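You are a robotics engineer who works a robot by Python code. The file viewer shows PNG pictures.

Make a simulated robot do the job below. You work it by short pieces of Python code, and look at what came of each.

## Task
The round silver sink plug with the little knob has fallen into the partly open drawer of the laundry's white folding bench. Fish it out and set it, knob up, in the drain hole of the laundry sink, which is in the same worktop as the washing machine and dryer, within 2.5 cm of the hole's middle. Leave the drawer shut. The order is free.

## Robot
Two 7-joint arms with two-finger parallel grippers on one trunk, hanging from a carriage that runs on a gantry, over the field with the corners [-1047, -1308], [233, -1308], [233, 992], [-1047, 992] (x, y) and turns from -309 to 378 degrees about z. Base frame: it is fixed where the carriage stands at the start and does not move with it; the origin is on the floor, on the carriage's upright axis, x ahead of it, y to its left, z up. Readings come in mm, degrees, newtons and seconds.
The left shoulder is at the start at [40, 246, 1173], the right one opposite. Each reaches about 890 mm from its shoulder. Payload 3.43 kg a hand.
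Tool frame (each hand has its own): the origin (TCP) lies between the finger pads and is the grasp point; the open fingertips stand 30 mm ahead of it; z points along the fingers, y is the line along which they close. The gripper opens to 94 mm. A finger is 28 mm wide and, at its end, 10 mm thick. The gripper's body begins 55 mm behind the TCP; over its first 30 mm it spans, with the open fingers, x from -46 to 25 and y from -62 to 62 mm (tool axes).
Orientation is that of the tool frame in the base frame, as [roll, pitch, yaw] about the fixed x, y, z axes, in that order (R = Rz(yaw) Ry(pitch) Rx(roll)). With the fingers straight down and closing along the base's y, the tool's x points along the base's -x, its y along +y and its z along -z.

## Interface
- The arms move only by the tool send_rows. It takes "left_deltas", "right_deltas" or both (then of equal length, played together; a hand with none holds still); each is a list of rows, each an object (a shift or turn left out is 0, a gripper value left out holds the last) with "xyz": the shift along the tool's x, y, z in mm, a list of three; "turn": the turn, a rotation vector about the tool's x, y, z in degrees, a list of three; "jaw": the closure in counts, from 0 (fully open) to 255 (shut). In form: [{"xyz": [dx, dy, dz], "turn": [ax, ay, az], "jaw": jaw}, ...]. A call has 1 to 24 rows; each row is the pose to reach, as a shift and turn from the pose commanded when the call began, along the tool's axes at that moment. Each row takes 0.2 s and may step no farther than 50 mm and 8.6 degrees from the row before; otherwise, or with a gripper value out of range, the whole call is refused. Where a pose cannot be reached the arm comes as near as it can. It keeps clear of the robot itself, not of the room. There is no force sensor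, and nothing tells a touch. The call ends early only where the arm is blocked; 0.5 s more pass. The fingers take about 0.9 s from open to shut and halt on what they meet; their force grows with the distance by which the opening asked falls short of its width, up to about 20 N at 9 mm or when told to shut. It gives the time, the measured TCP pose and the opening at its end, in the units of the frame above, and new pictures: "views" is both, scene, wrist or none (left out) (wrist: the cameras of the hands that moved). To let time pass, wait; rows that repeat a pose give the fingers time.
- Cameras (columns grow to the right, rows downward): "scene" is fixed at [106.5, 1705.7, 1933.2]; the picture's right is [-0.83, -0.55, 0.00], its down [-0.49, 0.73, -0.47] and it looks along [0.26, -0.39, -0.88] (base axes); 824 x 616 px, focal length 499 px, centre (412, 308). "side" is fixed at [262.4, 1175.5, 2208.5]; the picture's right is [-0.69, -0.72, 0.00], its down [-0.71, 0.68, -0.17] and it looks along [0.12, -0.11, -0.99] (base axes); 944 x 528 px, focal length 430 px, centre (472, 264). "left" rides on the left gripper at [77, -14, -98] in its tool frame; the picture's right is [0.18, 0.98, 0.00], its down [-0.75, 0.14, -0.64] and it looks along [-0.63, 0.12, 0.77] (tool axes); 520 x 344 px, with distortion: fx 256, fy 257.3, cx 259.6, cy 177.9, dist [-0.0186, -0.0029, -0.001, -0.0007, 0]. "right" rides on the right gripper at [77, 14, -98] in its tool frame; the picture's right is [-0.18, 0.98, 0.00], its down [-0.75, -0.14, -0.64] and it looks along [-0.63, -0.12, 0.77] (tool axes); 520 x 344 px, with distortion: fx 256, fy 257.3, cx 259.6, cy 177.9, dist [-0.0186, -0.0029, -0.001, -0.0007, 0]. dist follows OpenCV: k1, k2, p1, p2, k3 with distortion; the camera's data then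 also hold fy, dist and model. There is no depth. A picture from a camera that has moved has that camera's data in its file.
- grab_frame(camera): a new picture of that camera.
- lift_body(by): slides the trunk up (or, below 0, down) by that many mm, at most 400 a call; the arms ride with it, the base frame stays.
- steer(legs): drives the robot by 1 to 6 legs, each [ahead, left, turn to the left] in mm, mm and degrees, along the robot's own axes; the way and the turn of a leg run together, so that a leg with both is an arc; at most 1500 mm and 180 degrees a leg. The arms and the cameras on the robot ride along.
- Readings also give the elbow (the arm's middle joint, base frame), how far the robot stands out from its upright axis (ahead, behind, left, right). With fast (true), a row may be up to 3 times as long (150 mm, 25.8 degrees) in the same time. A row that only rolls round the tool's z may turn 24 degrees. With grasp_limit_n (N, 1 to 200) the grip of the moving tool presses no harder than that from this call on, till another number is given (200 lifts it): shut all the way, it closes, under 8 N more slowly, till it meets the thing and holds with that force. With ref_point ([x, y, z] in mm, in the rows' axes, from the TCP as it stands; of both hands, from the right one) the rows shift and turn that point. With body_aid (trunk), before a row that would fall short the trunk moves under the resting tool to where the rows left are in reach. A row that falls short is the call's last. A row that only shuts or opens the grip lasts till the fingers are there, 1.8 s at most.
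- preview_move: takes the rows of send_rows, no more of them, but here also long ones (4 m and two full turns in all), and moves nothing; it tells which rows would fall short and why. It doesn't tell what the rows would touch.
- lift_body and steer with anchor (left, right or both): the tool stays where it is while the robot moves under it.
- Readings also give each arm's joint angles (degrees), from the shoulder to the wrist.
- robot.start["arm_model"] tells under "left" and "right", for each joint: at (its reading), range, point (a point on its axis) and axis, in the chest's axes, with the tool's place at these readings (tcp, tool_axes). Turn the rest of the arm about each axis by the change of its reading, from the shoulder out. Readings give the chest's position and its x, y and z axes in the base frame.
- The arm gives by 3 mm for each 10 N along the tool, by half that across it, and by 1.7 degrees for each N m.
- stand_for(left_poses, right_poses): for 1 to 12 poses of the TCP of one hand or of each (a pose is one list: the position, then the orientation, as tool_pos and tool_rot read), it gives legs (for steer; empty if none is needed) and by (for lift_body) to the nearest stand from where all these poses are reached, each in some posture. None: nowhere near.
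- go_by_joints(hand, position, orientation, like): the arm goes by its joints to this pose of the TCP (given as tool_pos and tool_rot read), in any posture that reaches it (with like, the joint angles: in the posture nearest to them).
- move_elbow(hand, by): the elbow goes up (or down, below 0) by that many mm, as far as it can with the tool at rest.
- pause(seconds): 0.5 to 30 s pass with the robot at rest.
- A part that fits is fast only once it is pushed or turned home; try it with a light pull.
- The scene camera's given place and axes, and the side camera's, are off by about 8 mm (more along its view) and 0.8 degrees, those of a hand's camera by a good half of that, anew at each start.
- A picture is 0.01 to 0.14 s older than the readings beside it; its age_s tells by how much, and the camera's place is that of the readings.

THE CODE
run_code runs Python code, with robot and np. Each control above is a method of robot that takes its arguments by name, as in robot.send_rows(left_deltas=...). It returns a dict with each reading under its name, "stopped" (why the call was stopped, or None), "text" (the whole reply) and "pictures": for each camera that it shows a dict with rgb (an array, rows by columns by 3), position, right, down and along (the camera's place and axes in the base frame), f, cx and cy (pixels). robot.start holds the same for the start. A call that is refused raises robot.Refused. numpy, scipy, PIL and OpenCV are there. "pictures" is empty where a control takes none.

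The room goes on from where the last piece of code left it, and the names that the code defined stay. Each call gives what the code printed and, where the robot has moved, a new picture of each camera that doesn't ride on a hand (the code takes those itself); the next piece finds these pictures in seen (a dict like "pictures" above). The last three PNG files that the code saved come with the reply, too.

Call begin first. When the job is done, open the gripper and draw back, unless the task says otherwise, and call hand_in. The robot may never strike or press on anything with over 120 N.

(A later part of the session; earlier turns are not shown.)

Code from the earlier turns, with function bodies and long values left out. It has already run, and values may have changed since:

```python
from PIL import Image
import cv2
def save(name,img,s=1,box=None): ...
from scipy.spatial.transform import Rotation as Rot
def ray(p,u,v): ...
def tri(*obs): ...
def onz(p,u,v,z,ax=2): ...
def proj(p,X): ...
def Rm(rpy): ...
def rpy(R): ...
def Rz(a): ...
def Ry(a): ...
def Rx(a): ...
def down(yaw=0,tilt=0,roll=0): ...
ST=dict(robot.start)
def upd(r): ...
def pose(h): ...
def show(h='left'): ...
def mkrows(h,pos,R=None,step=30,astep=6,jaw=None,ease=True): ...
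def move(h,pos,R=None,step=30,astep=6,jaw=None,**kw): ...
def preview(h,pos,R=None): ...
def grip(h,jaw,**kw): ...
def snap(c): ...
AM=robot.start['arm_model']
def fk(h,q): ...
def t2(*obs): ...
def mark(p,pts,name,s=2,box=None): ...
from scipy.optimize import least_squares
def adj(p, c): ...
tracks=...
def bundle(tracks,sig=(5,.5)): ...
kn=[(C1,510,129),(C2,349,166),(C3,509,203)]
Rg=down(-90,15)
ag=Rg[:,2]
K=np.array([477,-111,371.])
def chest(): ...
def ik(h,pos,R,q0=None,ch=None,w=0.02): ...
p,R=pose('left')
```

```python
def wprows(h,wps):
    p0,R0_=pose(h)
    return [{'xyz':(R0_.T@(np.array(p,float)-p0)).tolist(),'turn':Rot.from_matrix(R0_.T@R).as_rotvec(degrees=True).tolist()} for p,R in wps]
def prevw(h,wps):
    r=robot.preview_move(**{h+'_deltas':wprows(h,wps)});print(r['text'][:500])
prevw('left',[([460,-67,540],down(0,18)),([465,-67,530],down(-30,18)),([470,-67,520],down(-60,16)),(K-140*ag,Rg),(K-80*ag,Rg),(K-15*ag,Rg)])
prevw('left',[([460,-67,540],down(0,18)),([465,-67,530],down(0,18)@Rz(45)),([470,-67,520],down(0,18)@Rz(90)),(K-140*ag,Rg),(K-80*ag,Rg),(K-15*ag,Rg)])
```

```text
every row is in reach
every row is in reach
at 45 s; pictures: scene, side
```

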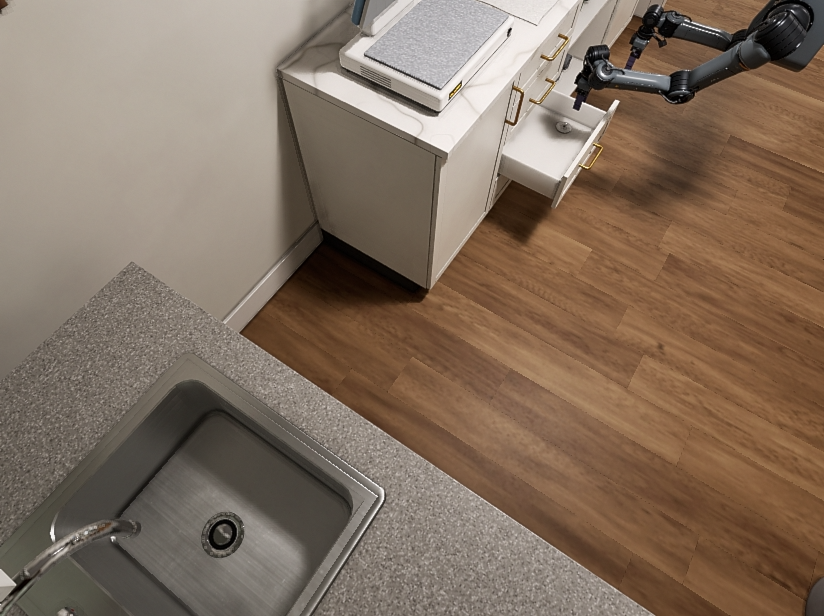

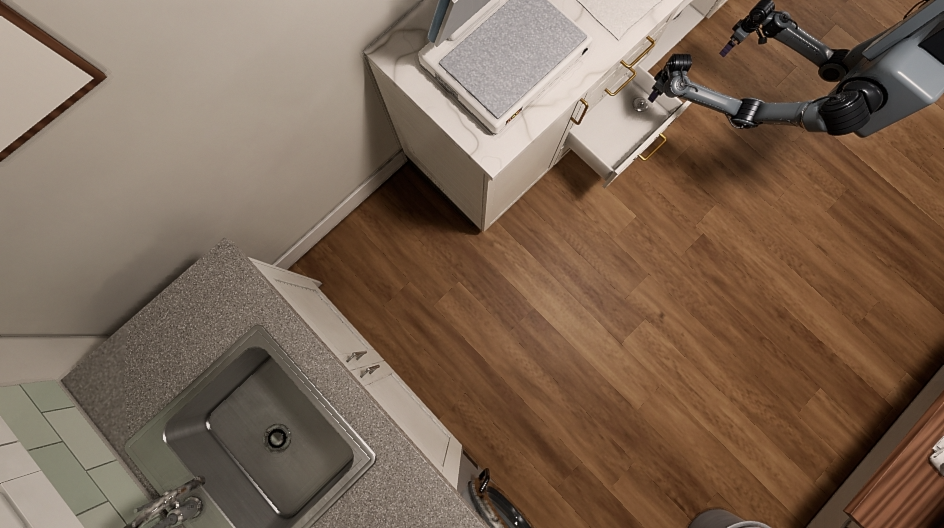

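```python
for p,R in [([460,-67,545],down(0,18)),([465,-67,530],down(-30,18)),([470,-67,520],down(-60,16)),(K-140*ag,Rg)]:
    move('left',p,R)
show()
E1=snap('left')
move('left',K-90*ag+[0,70,-10],Rg)
E2=snap('left')
move('left',K-80*ag,Rg)
E3=snap('left');show()
mark(E1,[K],'a1.png');mark(E2,[K],'a2.png');mark(E3,[K],'a3.png')
```

```text
left at [459.9 -66.9 546.4] err [-0.1  0.1  1.4] ang 0.5 open 45.8
left at [464.4 -69.3 528.3] err [-0.6 -2.3 -1.7] ang 0.4 open 45.8
left at [471.5 -67.4 521. ] err [ 1.5 -0.4  1. ] ang 0.2 open 45.8
left at [475.5 -71.3 505.2] err [-1.5  3.5 -1. ] ang 0.2 open 45.8
left [475.5, -71.3, 505.2] [-179.9, 15.1, 90.1] open 45.8 q [33.6, -4.0, 36.1, 59.1, -71.3, -99.1, -46.4] elb [166.6, -94.2, 714.0] base [-83.2, -334.4, -0.0] chest [-82.8, -334.4, 982.7]
left at [476.  -18.  447.6] err [-1.  -0.3 -0.3] ang 0.3 open 45.8
left at [477.5 -92.  448.9] err [ 0.5 -1.7  0.6] ang 0.6 open 45.8
left [477.5, -92.0, 448.9] [179.8, 14.5, 90.1] open 45.8 q [29.7, 2.8, 17.7, 52.2, -58.3, -81.2, -48.6] elb [152.1, -62.4, 704.4] base [-83.2, -334.4, -0.0] chest [-82.5, -334.2, 982.7]
at 55 s; pictures: scene, side, a1.png, a2.png, a3.png
```

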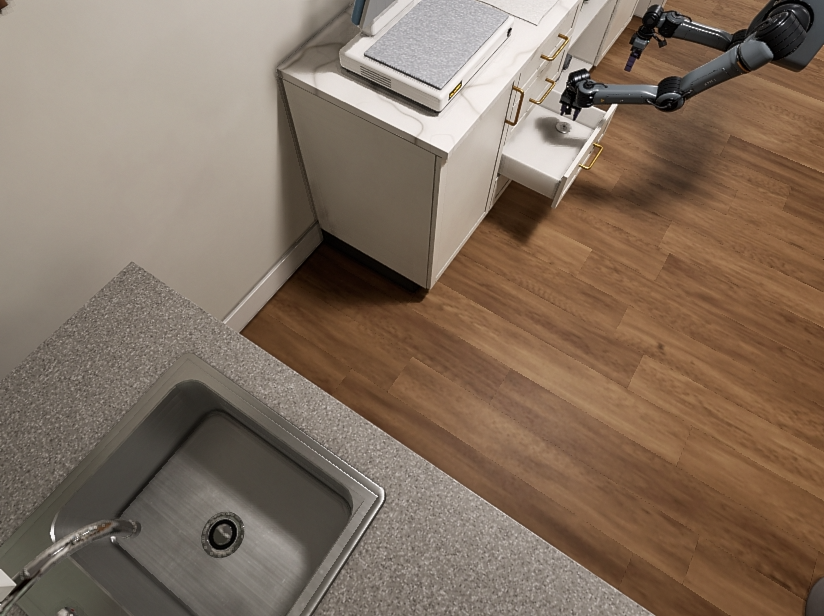

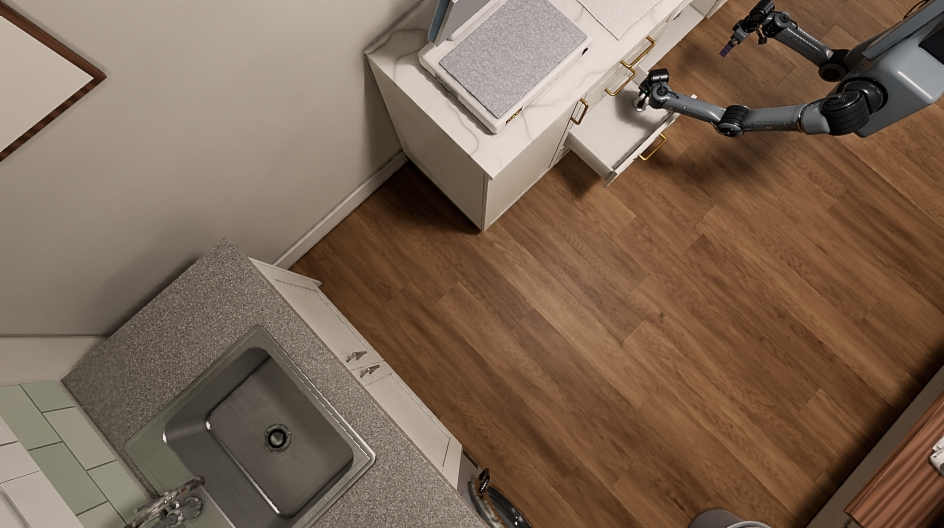

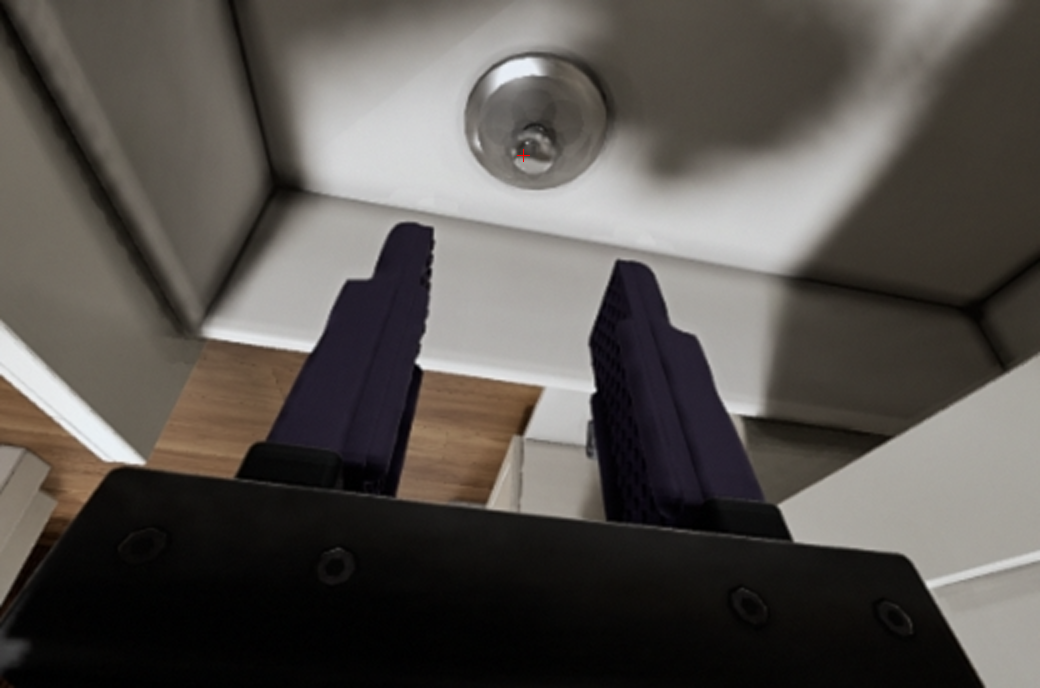

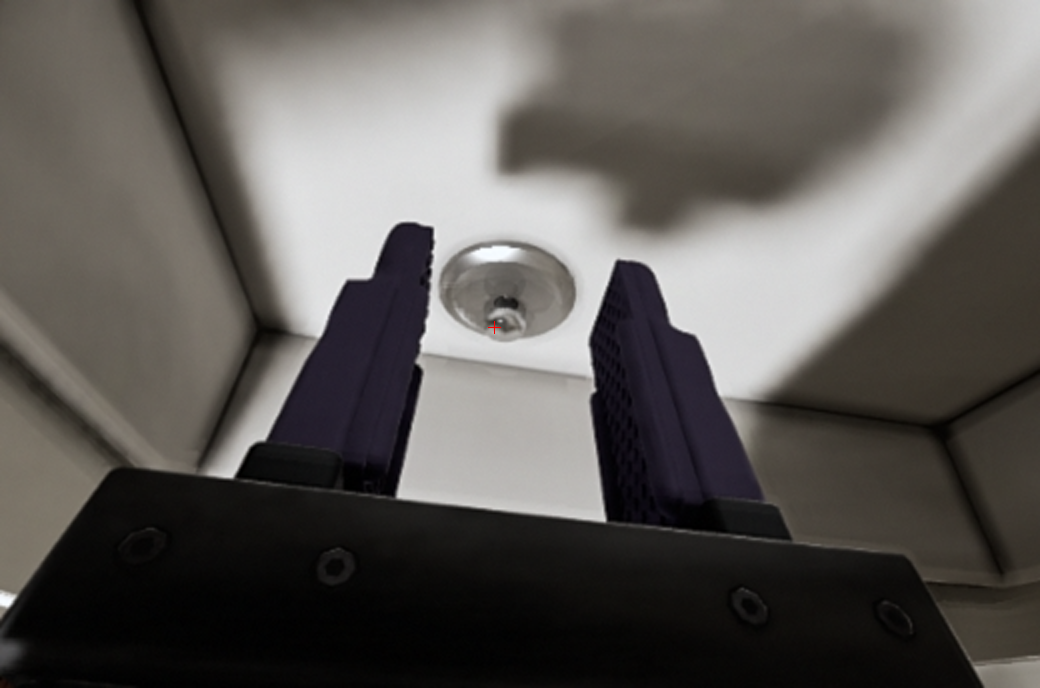

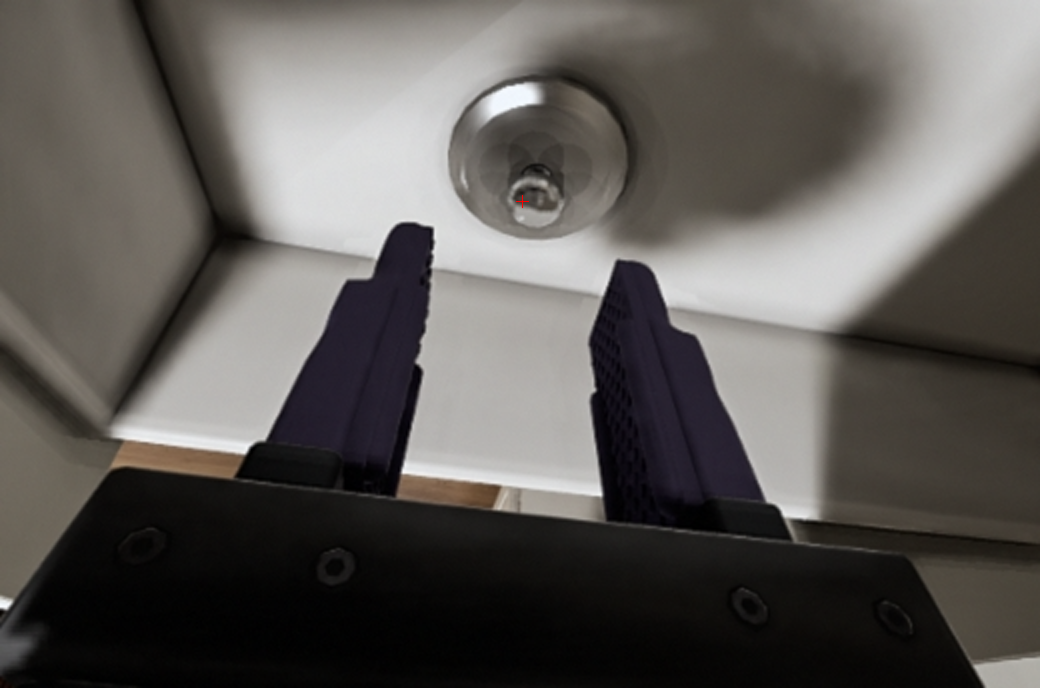

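```python
kn2=[(E1,534,151),(E2,506,323),(E3,536,200)]
print('nominal',t2(*kn2))
print('wall top corner',t2((E1,203,338),(E2,197,476),(E3,108,438)))
print('floor corner',t2((E1,273,187),(E2,259,327),(E3,217,235)))
print('floor back corner',t2((E1,973,308),(E2,940,430)))
tr=tracks+[kn+kn2,[(E1,273,187),(E2,259,327),(E3,217,235)]]
c2,X,rr=bundle(tr);print(c2.round(2));print(X[-2:].round(1));print(np.abs(rr).max())
ims=[]
for p,u,v in [(E2,508,295),(E3,538,160)]:
    a=p['rgb'][int(v/2)-50:int(v/2)+50,int(u/2)-50:int(u/2)+50][::-1,::-1]
    ims.append(cv2.resize(a,None,fx=6,fy=6,interpolation=cv2.INTER_CUBIC))
Image.fromarray(np.hstack(ims)).save('b1.png')
# fit rim circle
def fitcirc(obs,c=np.zeros(6),x0=(480,-111,345,34)):
    def res(v):
        r=[]
        for p,u,w in obs:
            o,d=ray(adj(p,c),u/2-.25,w/2-.25);X=o+d*(v[2]-o[2])/d[2];r.append(np.hypot(*(X[:2]-v[:2]))-v[3])
        return r
    s=least_squares(res,x0);return s.x.round(1),np.abs(s.fun).max().round(1)
rim=[(E1,464,118),(E1,608,122),(E1,536,52),(E1,536,189),(E2,439,287),(E2,576,294),(E2,506,240),(E2,530,338),(E3,447,155),(E3,629,158),(E3,538,75),(E3,540,239)]
print(fitcirc(rim),fitcirc(rim,c2))
```

```text
nominal (array([ 482.1, -111.2,  367.5]), [0.8, 0.3, 0.9])
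wall top corner (array([ 332.7, -203.1,  434. ]), [0.6, 6.6, 6.7])
floor corner (array([ 344.3, -178.2,  344.9]), [0.6, 0.8, 1.3])
floor back corner (array([ 778.8, -163.5,  358.4]), [0.7, 0.7])
[ 2.23 -4.63  7.46 -0.17 -0.44 -0.07]
[[ 482.8 -113.8  361.6]
 [ 344.6 -181.4  338.1]]
1.4911861136487654
(array([ 481.9, -109.4,  351.4,   34.7]), np.float64(1.7)) (array([ 482.6, -113.2,  343.9,   34.7]), np.float64(1.7))
at 55 s; pictures: b1.png
```

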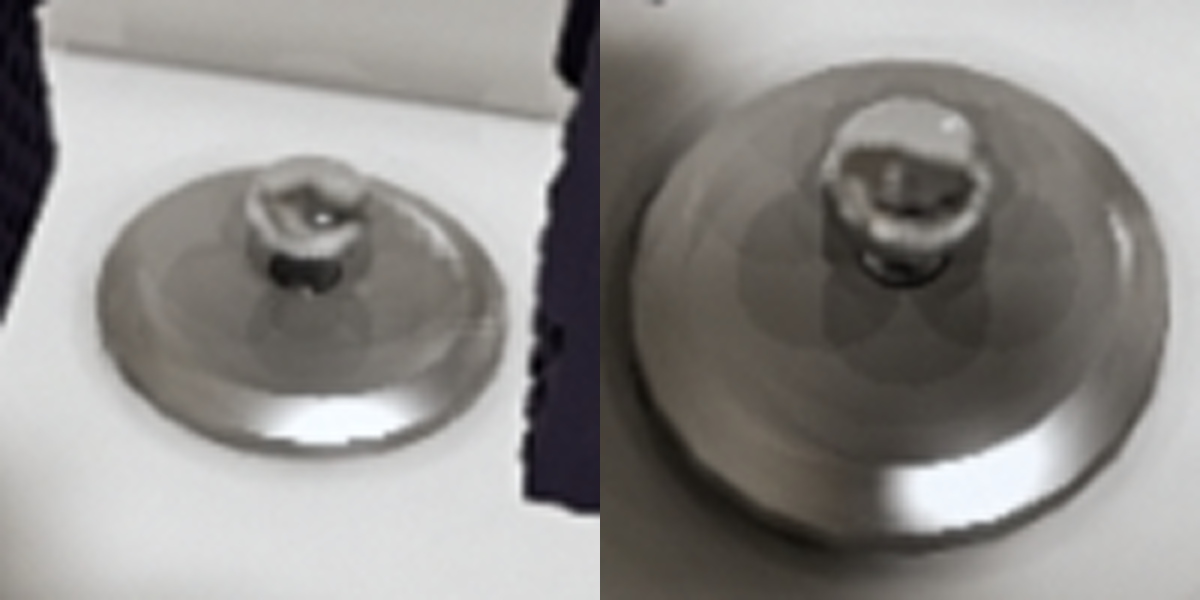

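```python
def unc(u0,v0,x,y): # crop coords (flipped, 6x) to 2x coords
    return 2*(int(u0/2)+50-x/6),2*(int(v0/2)+50-y/6)
inn=[(E2,*unc(508,295,140,270)),(E2,*unc(508,295,470,290)),(E2,*unc(508,295,310,395)),(E2,*unc(508,295,420,362)),(E3,*unc(538,160,90,300)),(E3,*unc(538,160,520,270)),(E3,*unc(538,160,300,465)),(E3,*unc(538,160,440,415))]
print('inner',fitcirc(inn,c2,(482,-113,349,27)))
for p,(u,v) in [(E2,unc(508,295,305,290)),(E3,unc(538,160,305,287))]:
    print('neck foot',onz(adj(p,c2),u/2-.25,v/2-.25,-113.5+5.5,1))
K=np.array([482.6,-113.5,362])
move('left',K-62*ag,Rg,step=12,jaw=150)
E4=snap('left');p,R=pose('left');o=ST['left_opening']/2
mark(adj(E4,c2),[K,K+[0,0,-13]]+[p+R@np.array([x,y,30]) for x in(-14,14) for y in(-o,o)]+[p+R@np.array([0,0,z]) for z in (20,30,62)],'a1.png',4,(140,40,400,230))
```

```text
inner (array([ 482.8, -114.6,  347.3,   27.2]), np.float64(0.6))
neck foot [ 481.5 -108.   349.7]
neck foot [ 481.7 -108.   349.8]
left at [482.4 -95.7 421. ] err [-0.2  1.8 -0.9] ang 0.5 open 38.9
at 56 s; pictures: scene, side, a1.png
```

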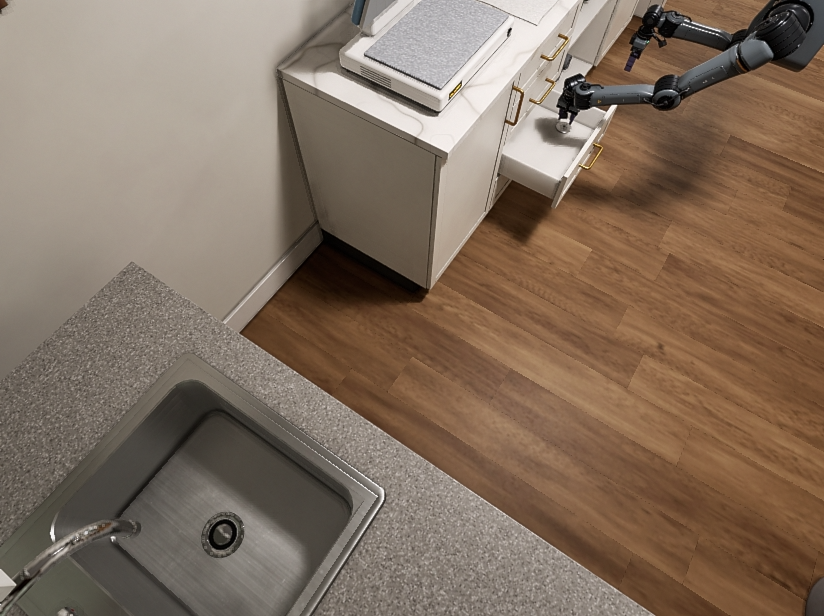

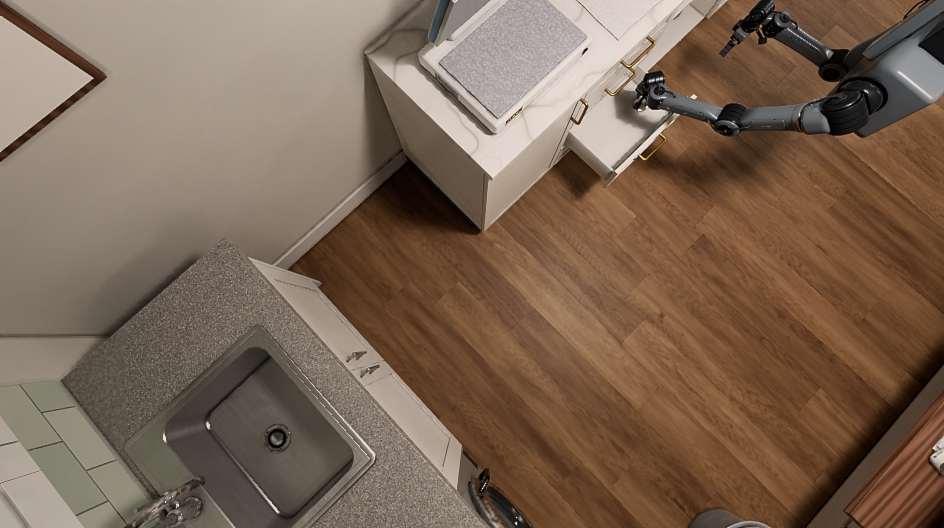

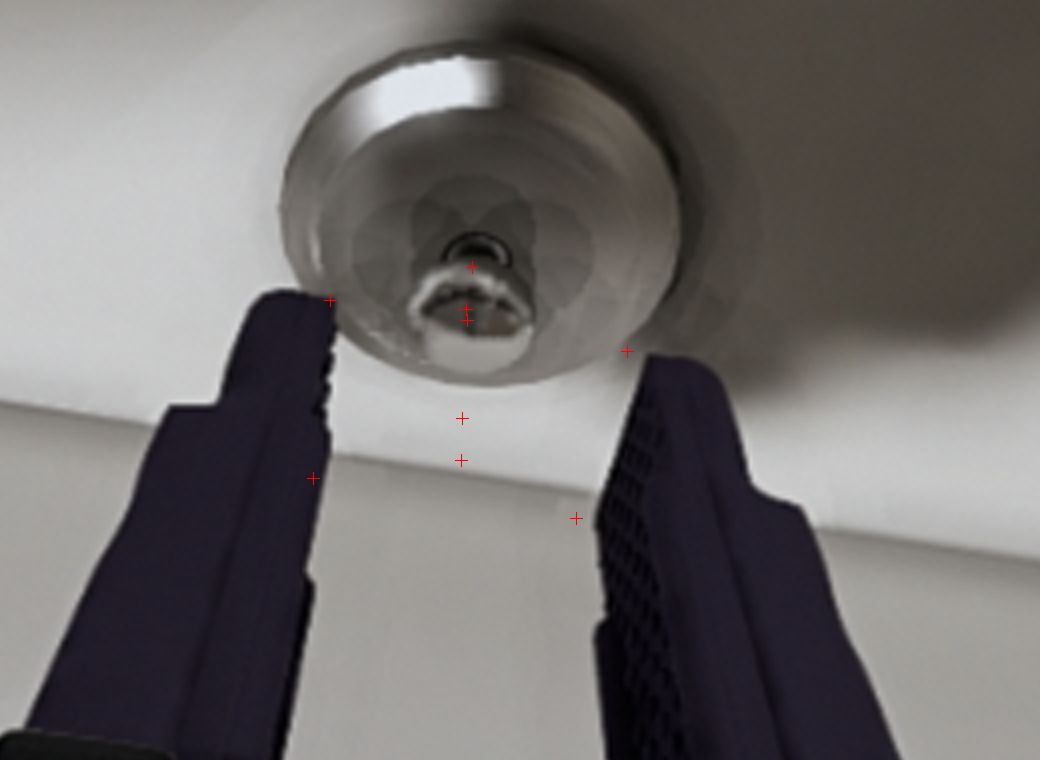

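```python
T=K-22.5*ag+[-0.7,0,0]
move('left',T-12*ag,Rg,step=8)
move('left',T,Rg,step=4)
E5=snap('left');p,R=pose('left');o=ST['left_opening']/2
mark(adj(E5,c2),[K,K+[0,0,-13]]+[p+R@np.array([x,y,30]) for x in(-14,14) for y in(-o,o)],'a1.png',4,(140,40,400,230))
print('knob in tool',R.T@(K-p))
```

```text
left at [ 483.8 -104.3  396.3] err [1.9 0.3 1. ] ang 0.1 open 38.9
left at [ 481.3 -109.2  383.6] err [-0.6 -1.5 -0.1] ang 0.1 open 38.9
knob in tool [ 1.47536507  1.33835053 21.97207582]
at 58 s; pictures: scene, side, a1.png
```

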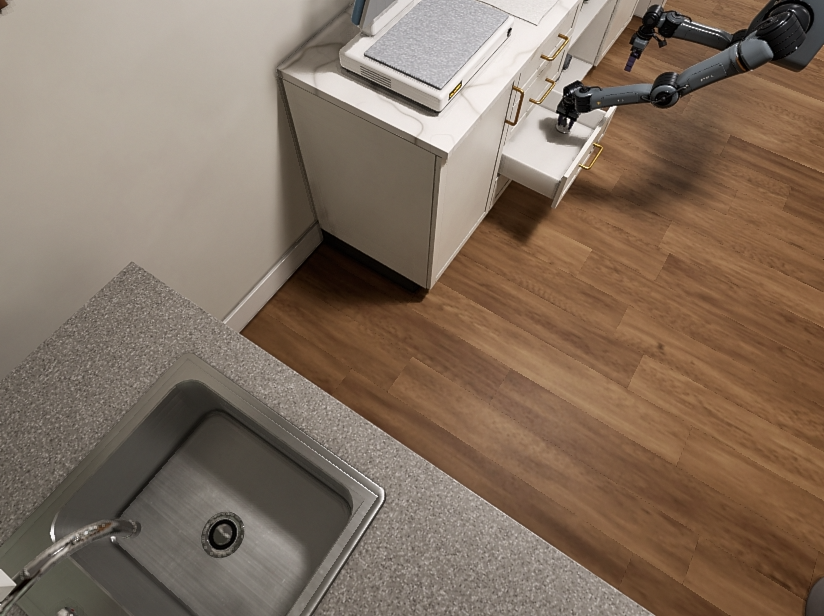

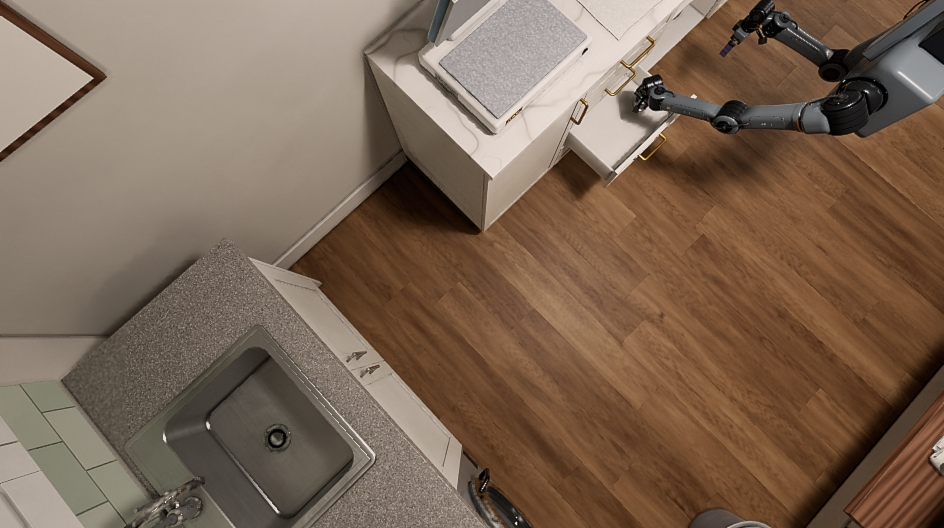

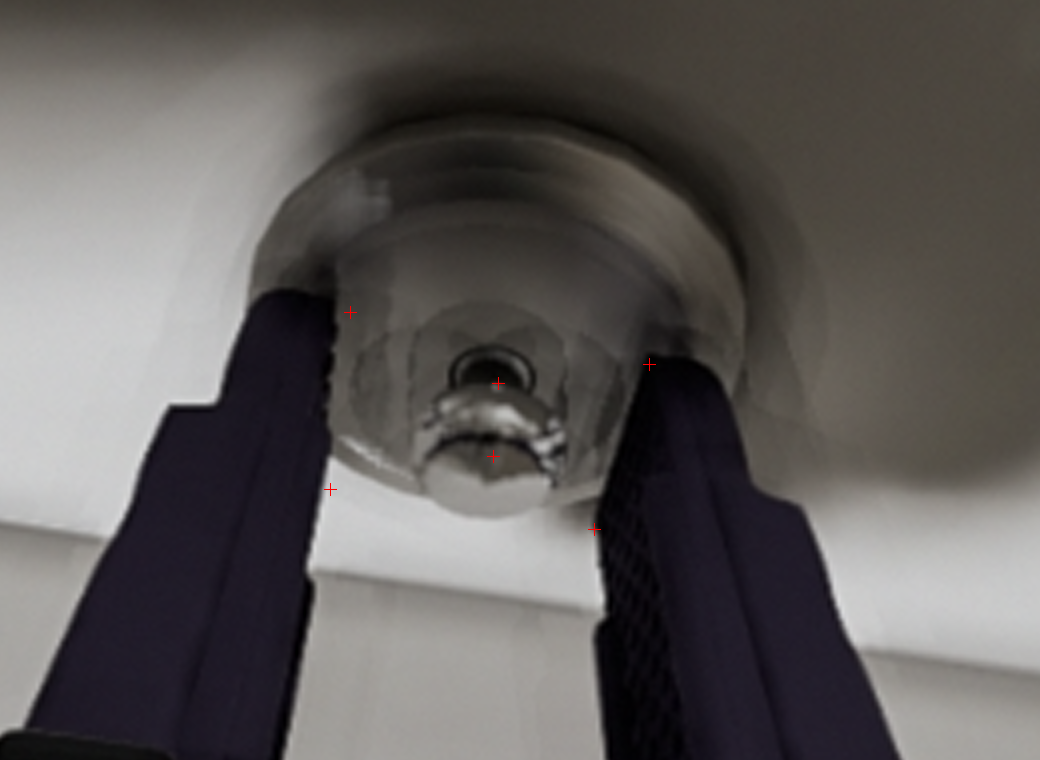

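```python
grip('left',185)
grip('left',255)
E6=snap('left');Pg,Rgg=pose('left');show()
move('left',Pg+[0,3,25],Rgg,step=6)
E7=snap('left')
mark(E6,[],'a1.png',4,(140,40,400,230));mark(E7,[],'a2.png',4,(140,40,400,230))
```

```text
opening 25.9
opening 19.7
left [481.4, -108.9, 381.5] [-179.9, 15.1, 90.0] open 19.7 q [34.0, 5.7, 6.0, 34.2, -41.8, -65.0, -59.2] elb [172.9, -55.0, 722.9] base [-83.2, -334.4, -0.0] chest [-82.5, -334.4, 982.7]
left at [ 481.8 -106.1  409. ] err [ 0.4 -0.2  2.5] ang 0.0 open 19.7
at 61 s; pictures: scene, side, a1.png, a2.png
```

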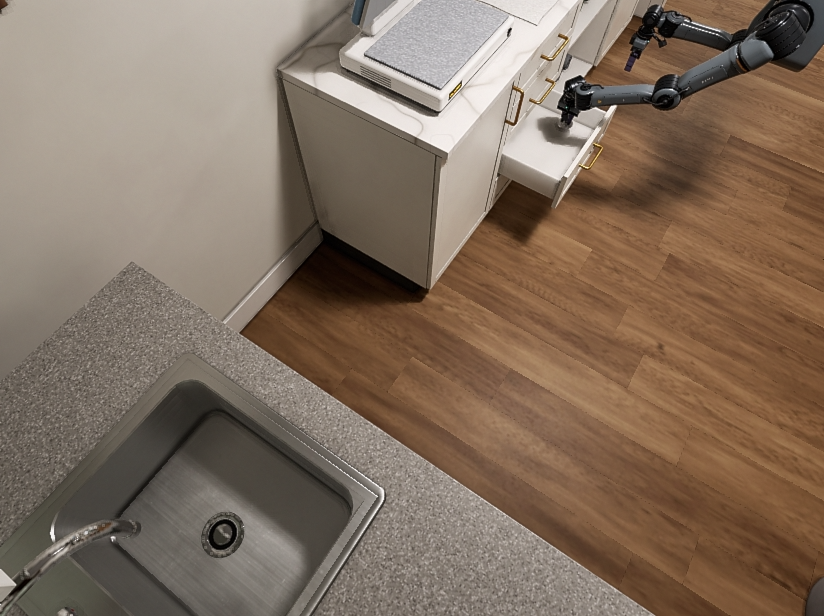

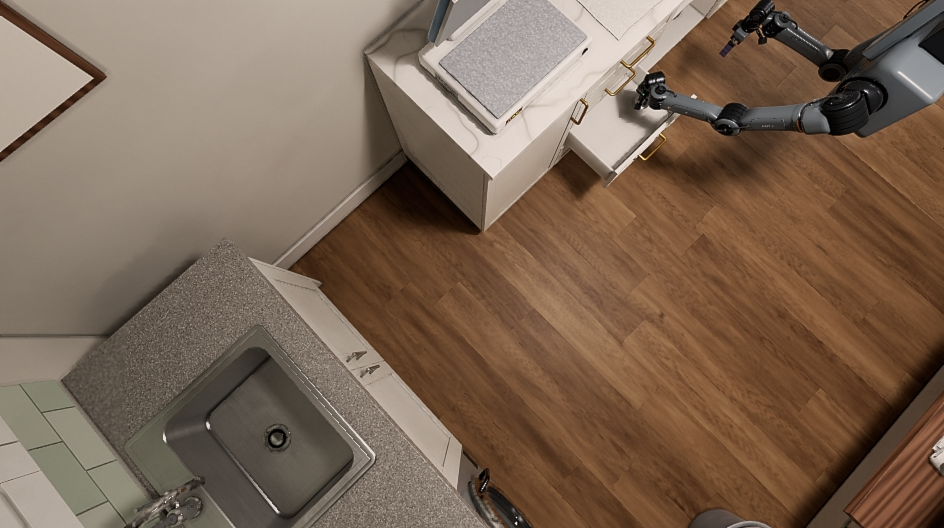

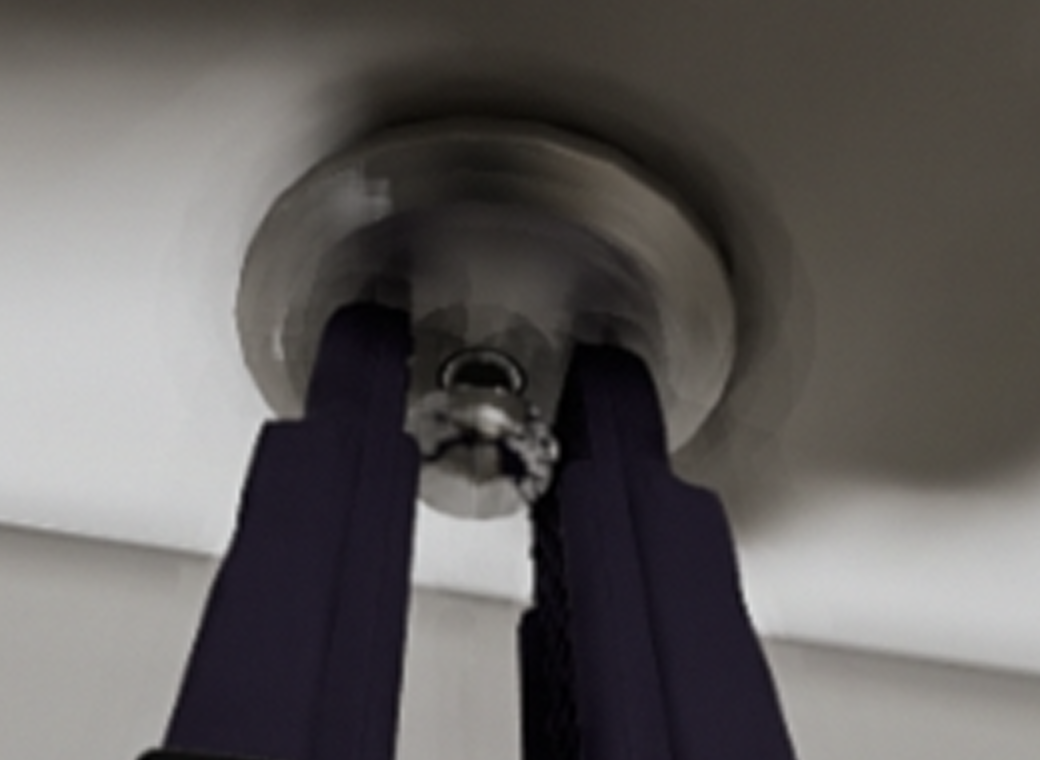

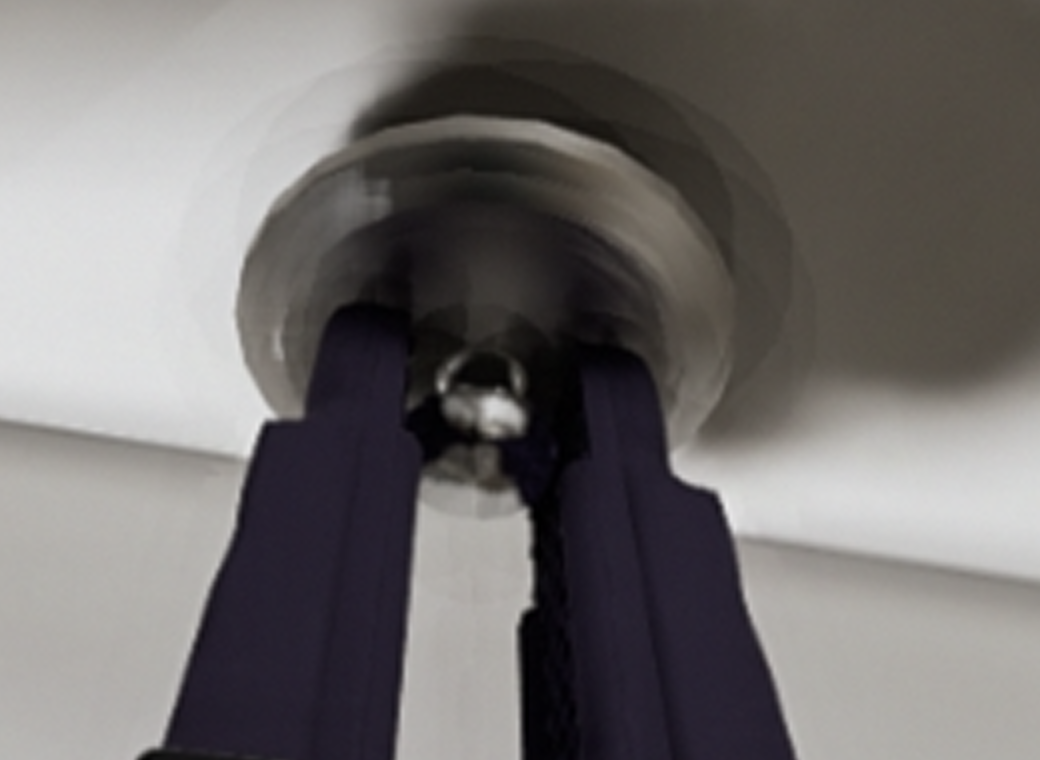

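```python
move('left',[465,-80,475],Rg,step=15)
upd(robot.lift_body(by=220));show()
upd(robot.steer(legs=[[-200,0,0]]));show();show('right')
F1=snap('left');save('a1.png',F1['rgb'],2)
p,R=pose('left')
prevw('left',[(p,down(-45,15)),(p,down(0,15))])
```

```text
left at [464.7 -80.  475.2] err [-0.3  0.   0.2] ang 0.3 open 19.7
left [463.2, -79.5, 694.6] [-180.0, 14.8, 90.0] open 19.7 q [29.1, -1.9, 29.3, 59.4, -66.6, -91.9, -47.5] elb [147.3, -82.1, 916.7] base [-83.3, -334.4, -0.0] chest [-83.5, -335.2, 1201.3]
left [263.3, -76.9, 694.7] [180.0, 14.9, 90.3] open 19.7 q [29.2, -1.9, 29.4, 59.4, -66.6, -91.9, -47.5] elb [-51.3, -86.4, 918.1] base [-279.4, -334.9, -0.3] chest [-282.0, -333.5, 1201.5]
right [178.2, -537.7, 686.3] [179.9, -0.1, 179.9] open 94.0 q [5.2, -0.3, -6.6, 91.4, 2.9, -96.6, 3.7] elb [-181.7, -575.5, 864.8] base [-279.4, -334.9, -0.3] chest [-282.0, -333.5, 1201.5]
every row is in reach
at 68 s; pictures: scene, side, a1.png
```

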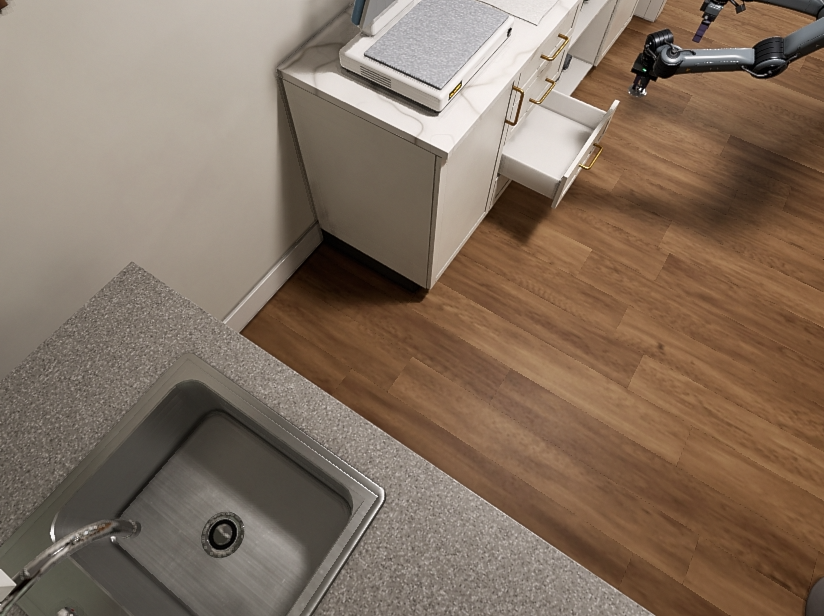

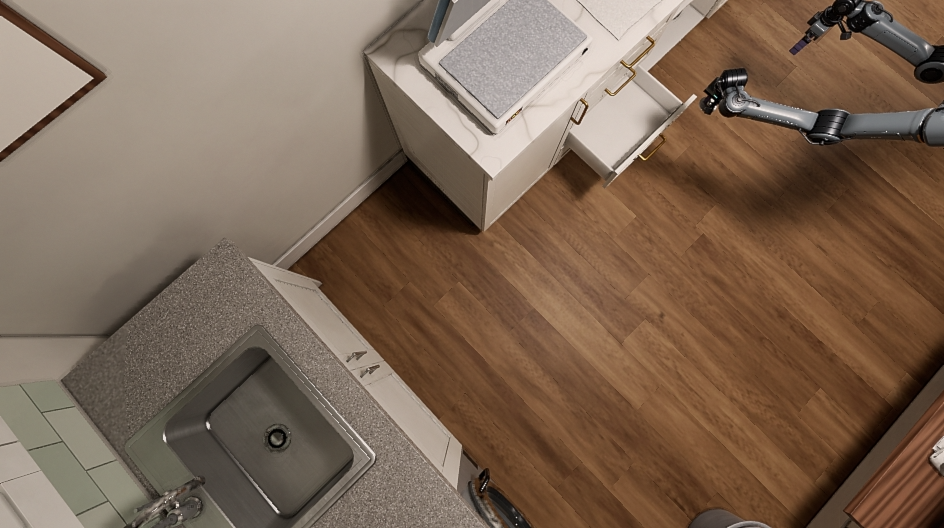

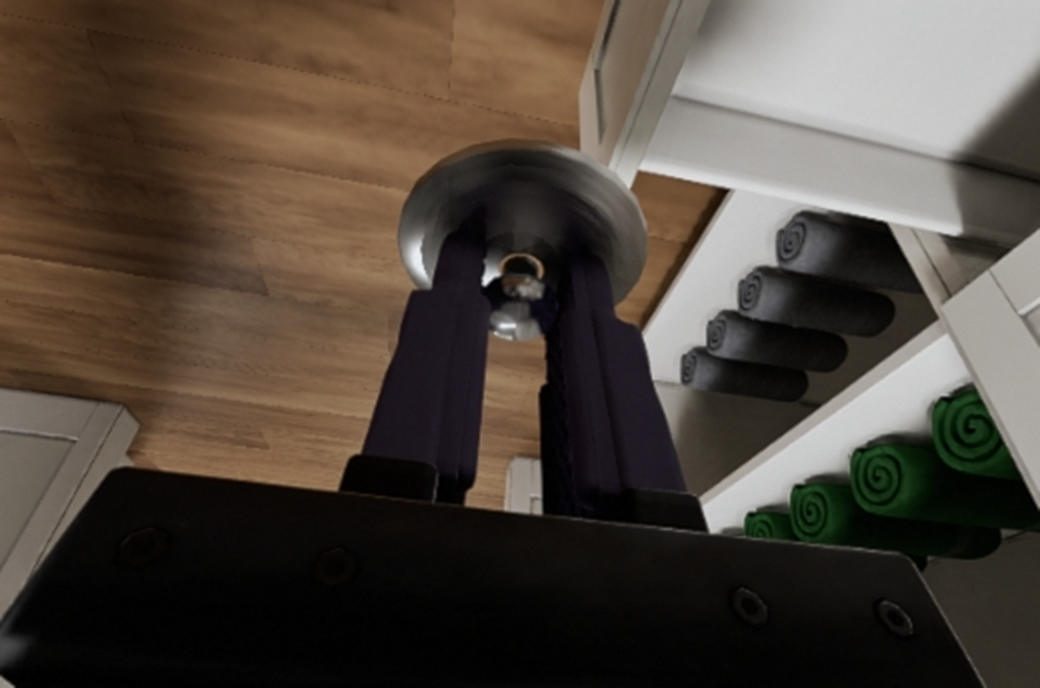

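```python
for hd in (0,15,30,45):
  for zc in (1100,1175,1250):
    ch=(np.array([230,990,zc]),Rz(hd))
    q,e,pts=ik('left',[473,1857,795],down(75,15),[30,50,-60,40,0,-70,0],ch)
    print(hd,zc,q,e,pts[[3,4,5]].tolist())
cp,cR=chest()
prevw('right',[(cp+[200,-270,-680],down(0,0))])
```

```text
0 1100 [ 16.6  42.   59.6  66.3  22.8 -96.2 -14.6] 0.0 [[352.0, 1483.0, 880.0], [461.0, 1736.0, 951.0], [460.0, 1810.0, 979.0]]
0 1175 [ 16.5  38.1  63.7  60.2  14.9 -86.1  -9.6] 0.0 [[354.0, 1467.0, 940.0], [453.0, 1733.0, 964.0], [460.0, 1810.0, 979.0]]
0 1250 [ 15.   37.9  65.9  49.3   2.6 -74.7   1.3] 0.0 [[347.0, 1467.0, 1012.0], [438.0, 1734.0, 979.0], [460.0, 1810.0, 979.0]]
15 1100 [ 35.3  36.   34.2  58.9  18.2 -92.9  -5.4] 0.0 [[317.0, 1489.0, 900.0], [448.0, 1736.0, 955.0], [460.0, 1810.0, 979.0]]
15 1175 [ 32.8  33.8  38.3  52.    8.5 -82.9   2.4] 0.0 [[313.0, 1479.0, 961.0], [437.0, 1736.0, 968.0], [460.0, 1810.0, 979.0]]
15 1250 [ 55.7  50.  -14.7   2.  -42.8 -39.1  62.8] 0.1 [[334.0, 1536.0, 1149.0], [408.0, 1785.0, 1031.0], [460.0, 1810.0, 979.0]]
30 1100 [ 54.5  27.1  14.1  40.4   6.3 -84.6   8.9] 0.0 [[286.0, 1493.0, 951.0], [429.0, 1739.0, 966.0], [460.0, 1810.0, 979.0]]
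30 1175 [ 55.4  28.4  12.4  26.5  -3.4 -71.9  18.6] 0.0 [[283.0, 1498.0, 1033.0], [418.0, 1744.0, 984.0], [460.0, 1809.0, 979.0]]
30 1250 [ 58.3  28.   11.6  10.2   0.  -56.6  15.7] 15.6 [[292.0, 1500.0, 1120.0], [416.0, 1729.0, 1006.0], [452.0, 1794.0, 983.0]]
45 1100 [ 74.5  13.6  -0.9  10.2   0.1 -68.1  17.6] 25.7 [[259.0, 1479.0, 1042.0], [403.0, 1718.0, 987.0], [444.0, 1784.0, 980.0]]
45 1175 [ 68.4  13.2   0.2  10.2   0.1 -61.   18.1] 40.1 [[254.0, 1472.0, 1083.0], [395.0, 1705.0, 999.0], [436.0, 1770.0, 984.0]]
45 1250 [ 62.6  12.7   1.2  10.2   0.  -53.7  18.7] 61.3 [[249.0, 1463.0, 1126.0], [384.0, 1688.0, 1016.0], [424.0, 1752.0, 993.0]]
every row is in reach
at 68 s; pictures: scene, side
```

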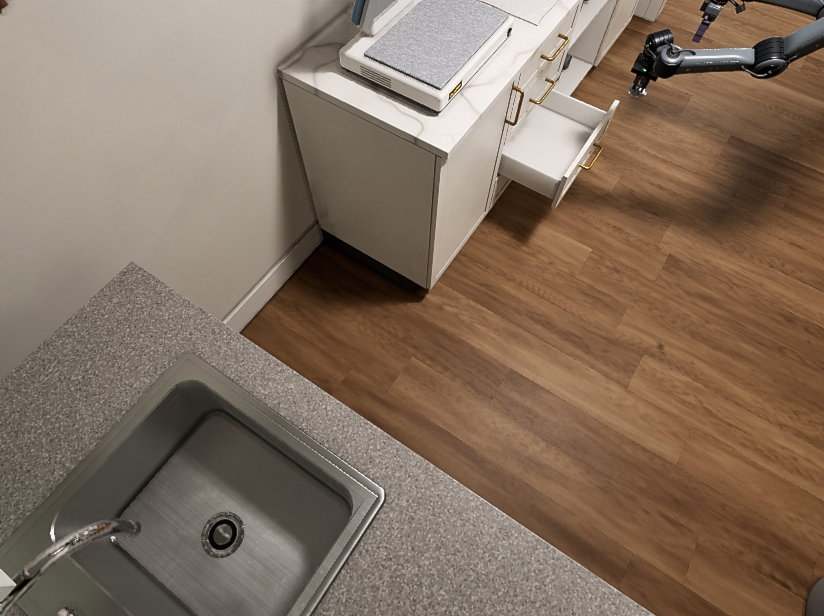

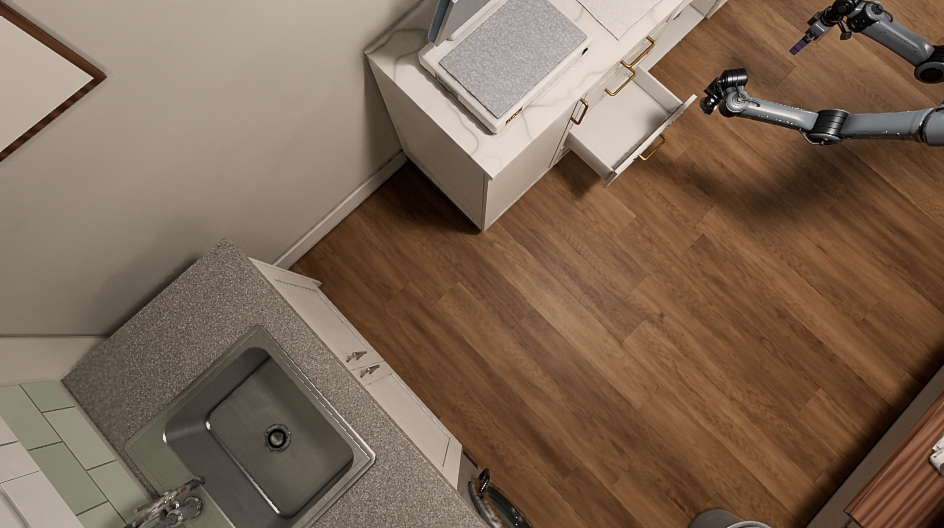

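```python
cp,cR=chest()
move('right',cp+[200,-270,-680],down(0,0),step=35)
p,R=pose('left')
sh=cp+[40,246,0]
def polar(a,r,dz): return sh+[r*np.cos(np.radians(a)),r*np.sin(np.radians(a)),dz]
wps=[(p,down(-45,15)),(p,down(0,15)),(polar(25,520,-505),down(25,15)),(polar(50,520,-505),down(50,15)),(polar(72,520,-505),down(74,15))]
prevw('left',wps)
for pp,RR in wps:
    r=move('left',pp,RR,step=30,astep=6)
    if r.get('stopped'): break
show();show('right');print(ST['stands out'])
```

```text
right at [ -83.3 -604.5  520. ] err [-1.3 -1.  -1.5] ang 0.2 open 94.0
every row is in reach
left at [264.2 -77.2 695. ] err [-0.3  0.4 -0.4] ang 0.3 open 19.6
left at [265.1 -76.9 695.8] err [0.6 0.7 0.4] ang 0.1 open 19.6
left at [230.2 129.7 695.2] err [ 0.9 -2.6 -1.3] ang 0.3 open 19.6
left at [ 89.1 310.3 695.8] err [-3.1 -0.5 -0.7] ang 0.3 open 19.6
left at [-80.9 407.9 697.3] err [0.4 0.9 0.8] ang 0.2 open 19.6
left [-80.9, 407.9, 697.3] [180.0, 15.1, -106.2] open 19.6 q [2.6, 13.5, 71.5, 81.6, -6.7, -79.9, 8.9] elb [-214.1, 22.3, 882.2] base [-279.8, -334.9, -0.3] chest [-281.7, -332.8, 1201.0]
right [-80.5, -605.7, 521.2] [179.9, 0.0, 179.9] open 94.0 q [-31.4, -1.9, 5.9, 95.7, -3.5, -64.2, -2.9] elb [-391.2, -574.5, 895.9] base [-279.8, -334.9, -0.3] chest [-281.7, -332.8, 1201.0]
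[271.0, 181.0, 775.0, 334.0]
at 80 s; pictures: scene, side
```

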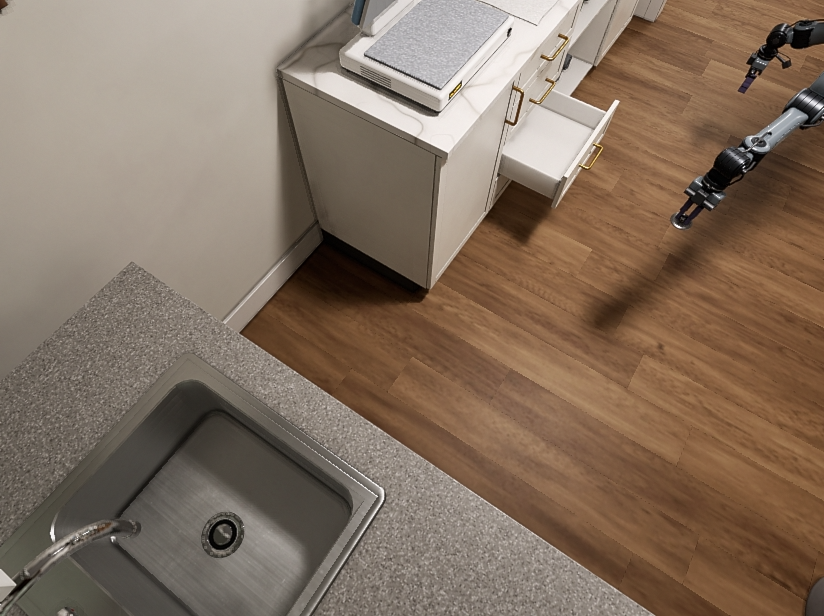

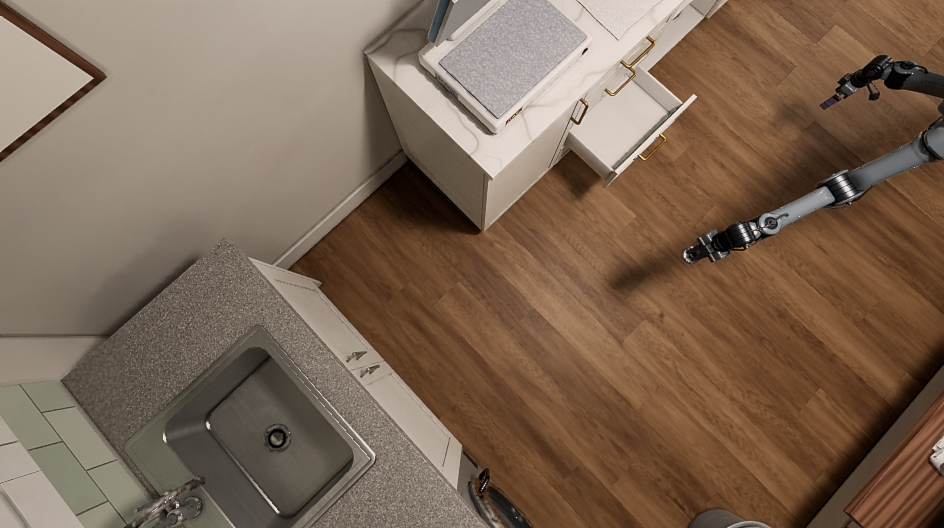

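```python
upd(robot.lift_body(by=360));show()
r=upd(robot.steer(legs=[[330,800,0],[165,300,0]]));show();print(ST['stands out'])
F2=snap('left');save('a1.png',F2['rgb'],2)
```

```text
left [-81.1, 410.1, 1057.9] [-179.6, 14.8, -106.1] open 19.6 q [2.7, 13.8, 72.1, 81.1, -9.3, -80.1, 10.8] elb [-215.5, 23.8, 1240.7] base [-279.8, -334.9, -0.3] chest [-281.6, -333.2, 1561.1]
left [429.5, 1499.3, 1056.9] [-179.6, 14.9, -106.4] open 19.6 q [2.8, 13.8, 72.2, 81.1, -9.3, -80.1, 10.8] elb [294.2, 1112.8, 1239.9] base [223.4, 760.5, -0.4] chest [224.5, 756.9, 1561.7]
[271.0, 181.0, 776.0, 333.0]
at 92 s; pictures: scene, side, a1.png
```

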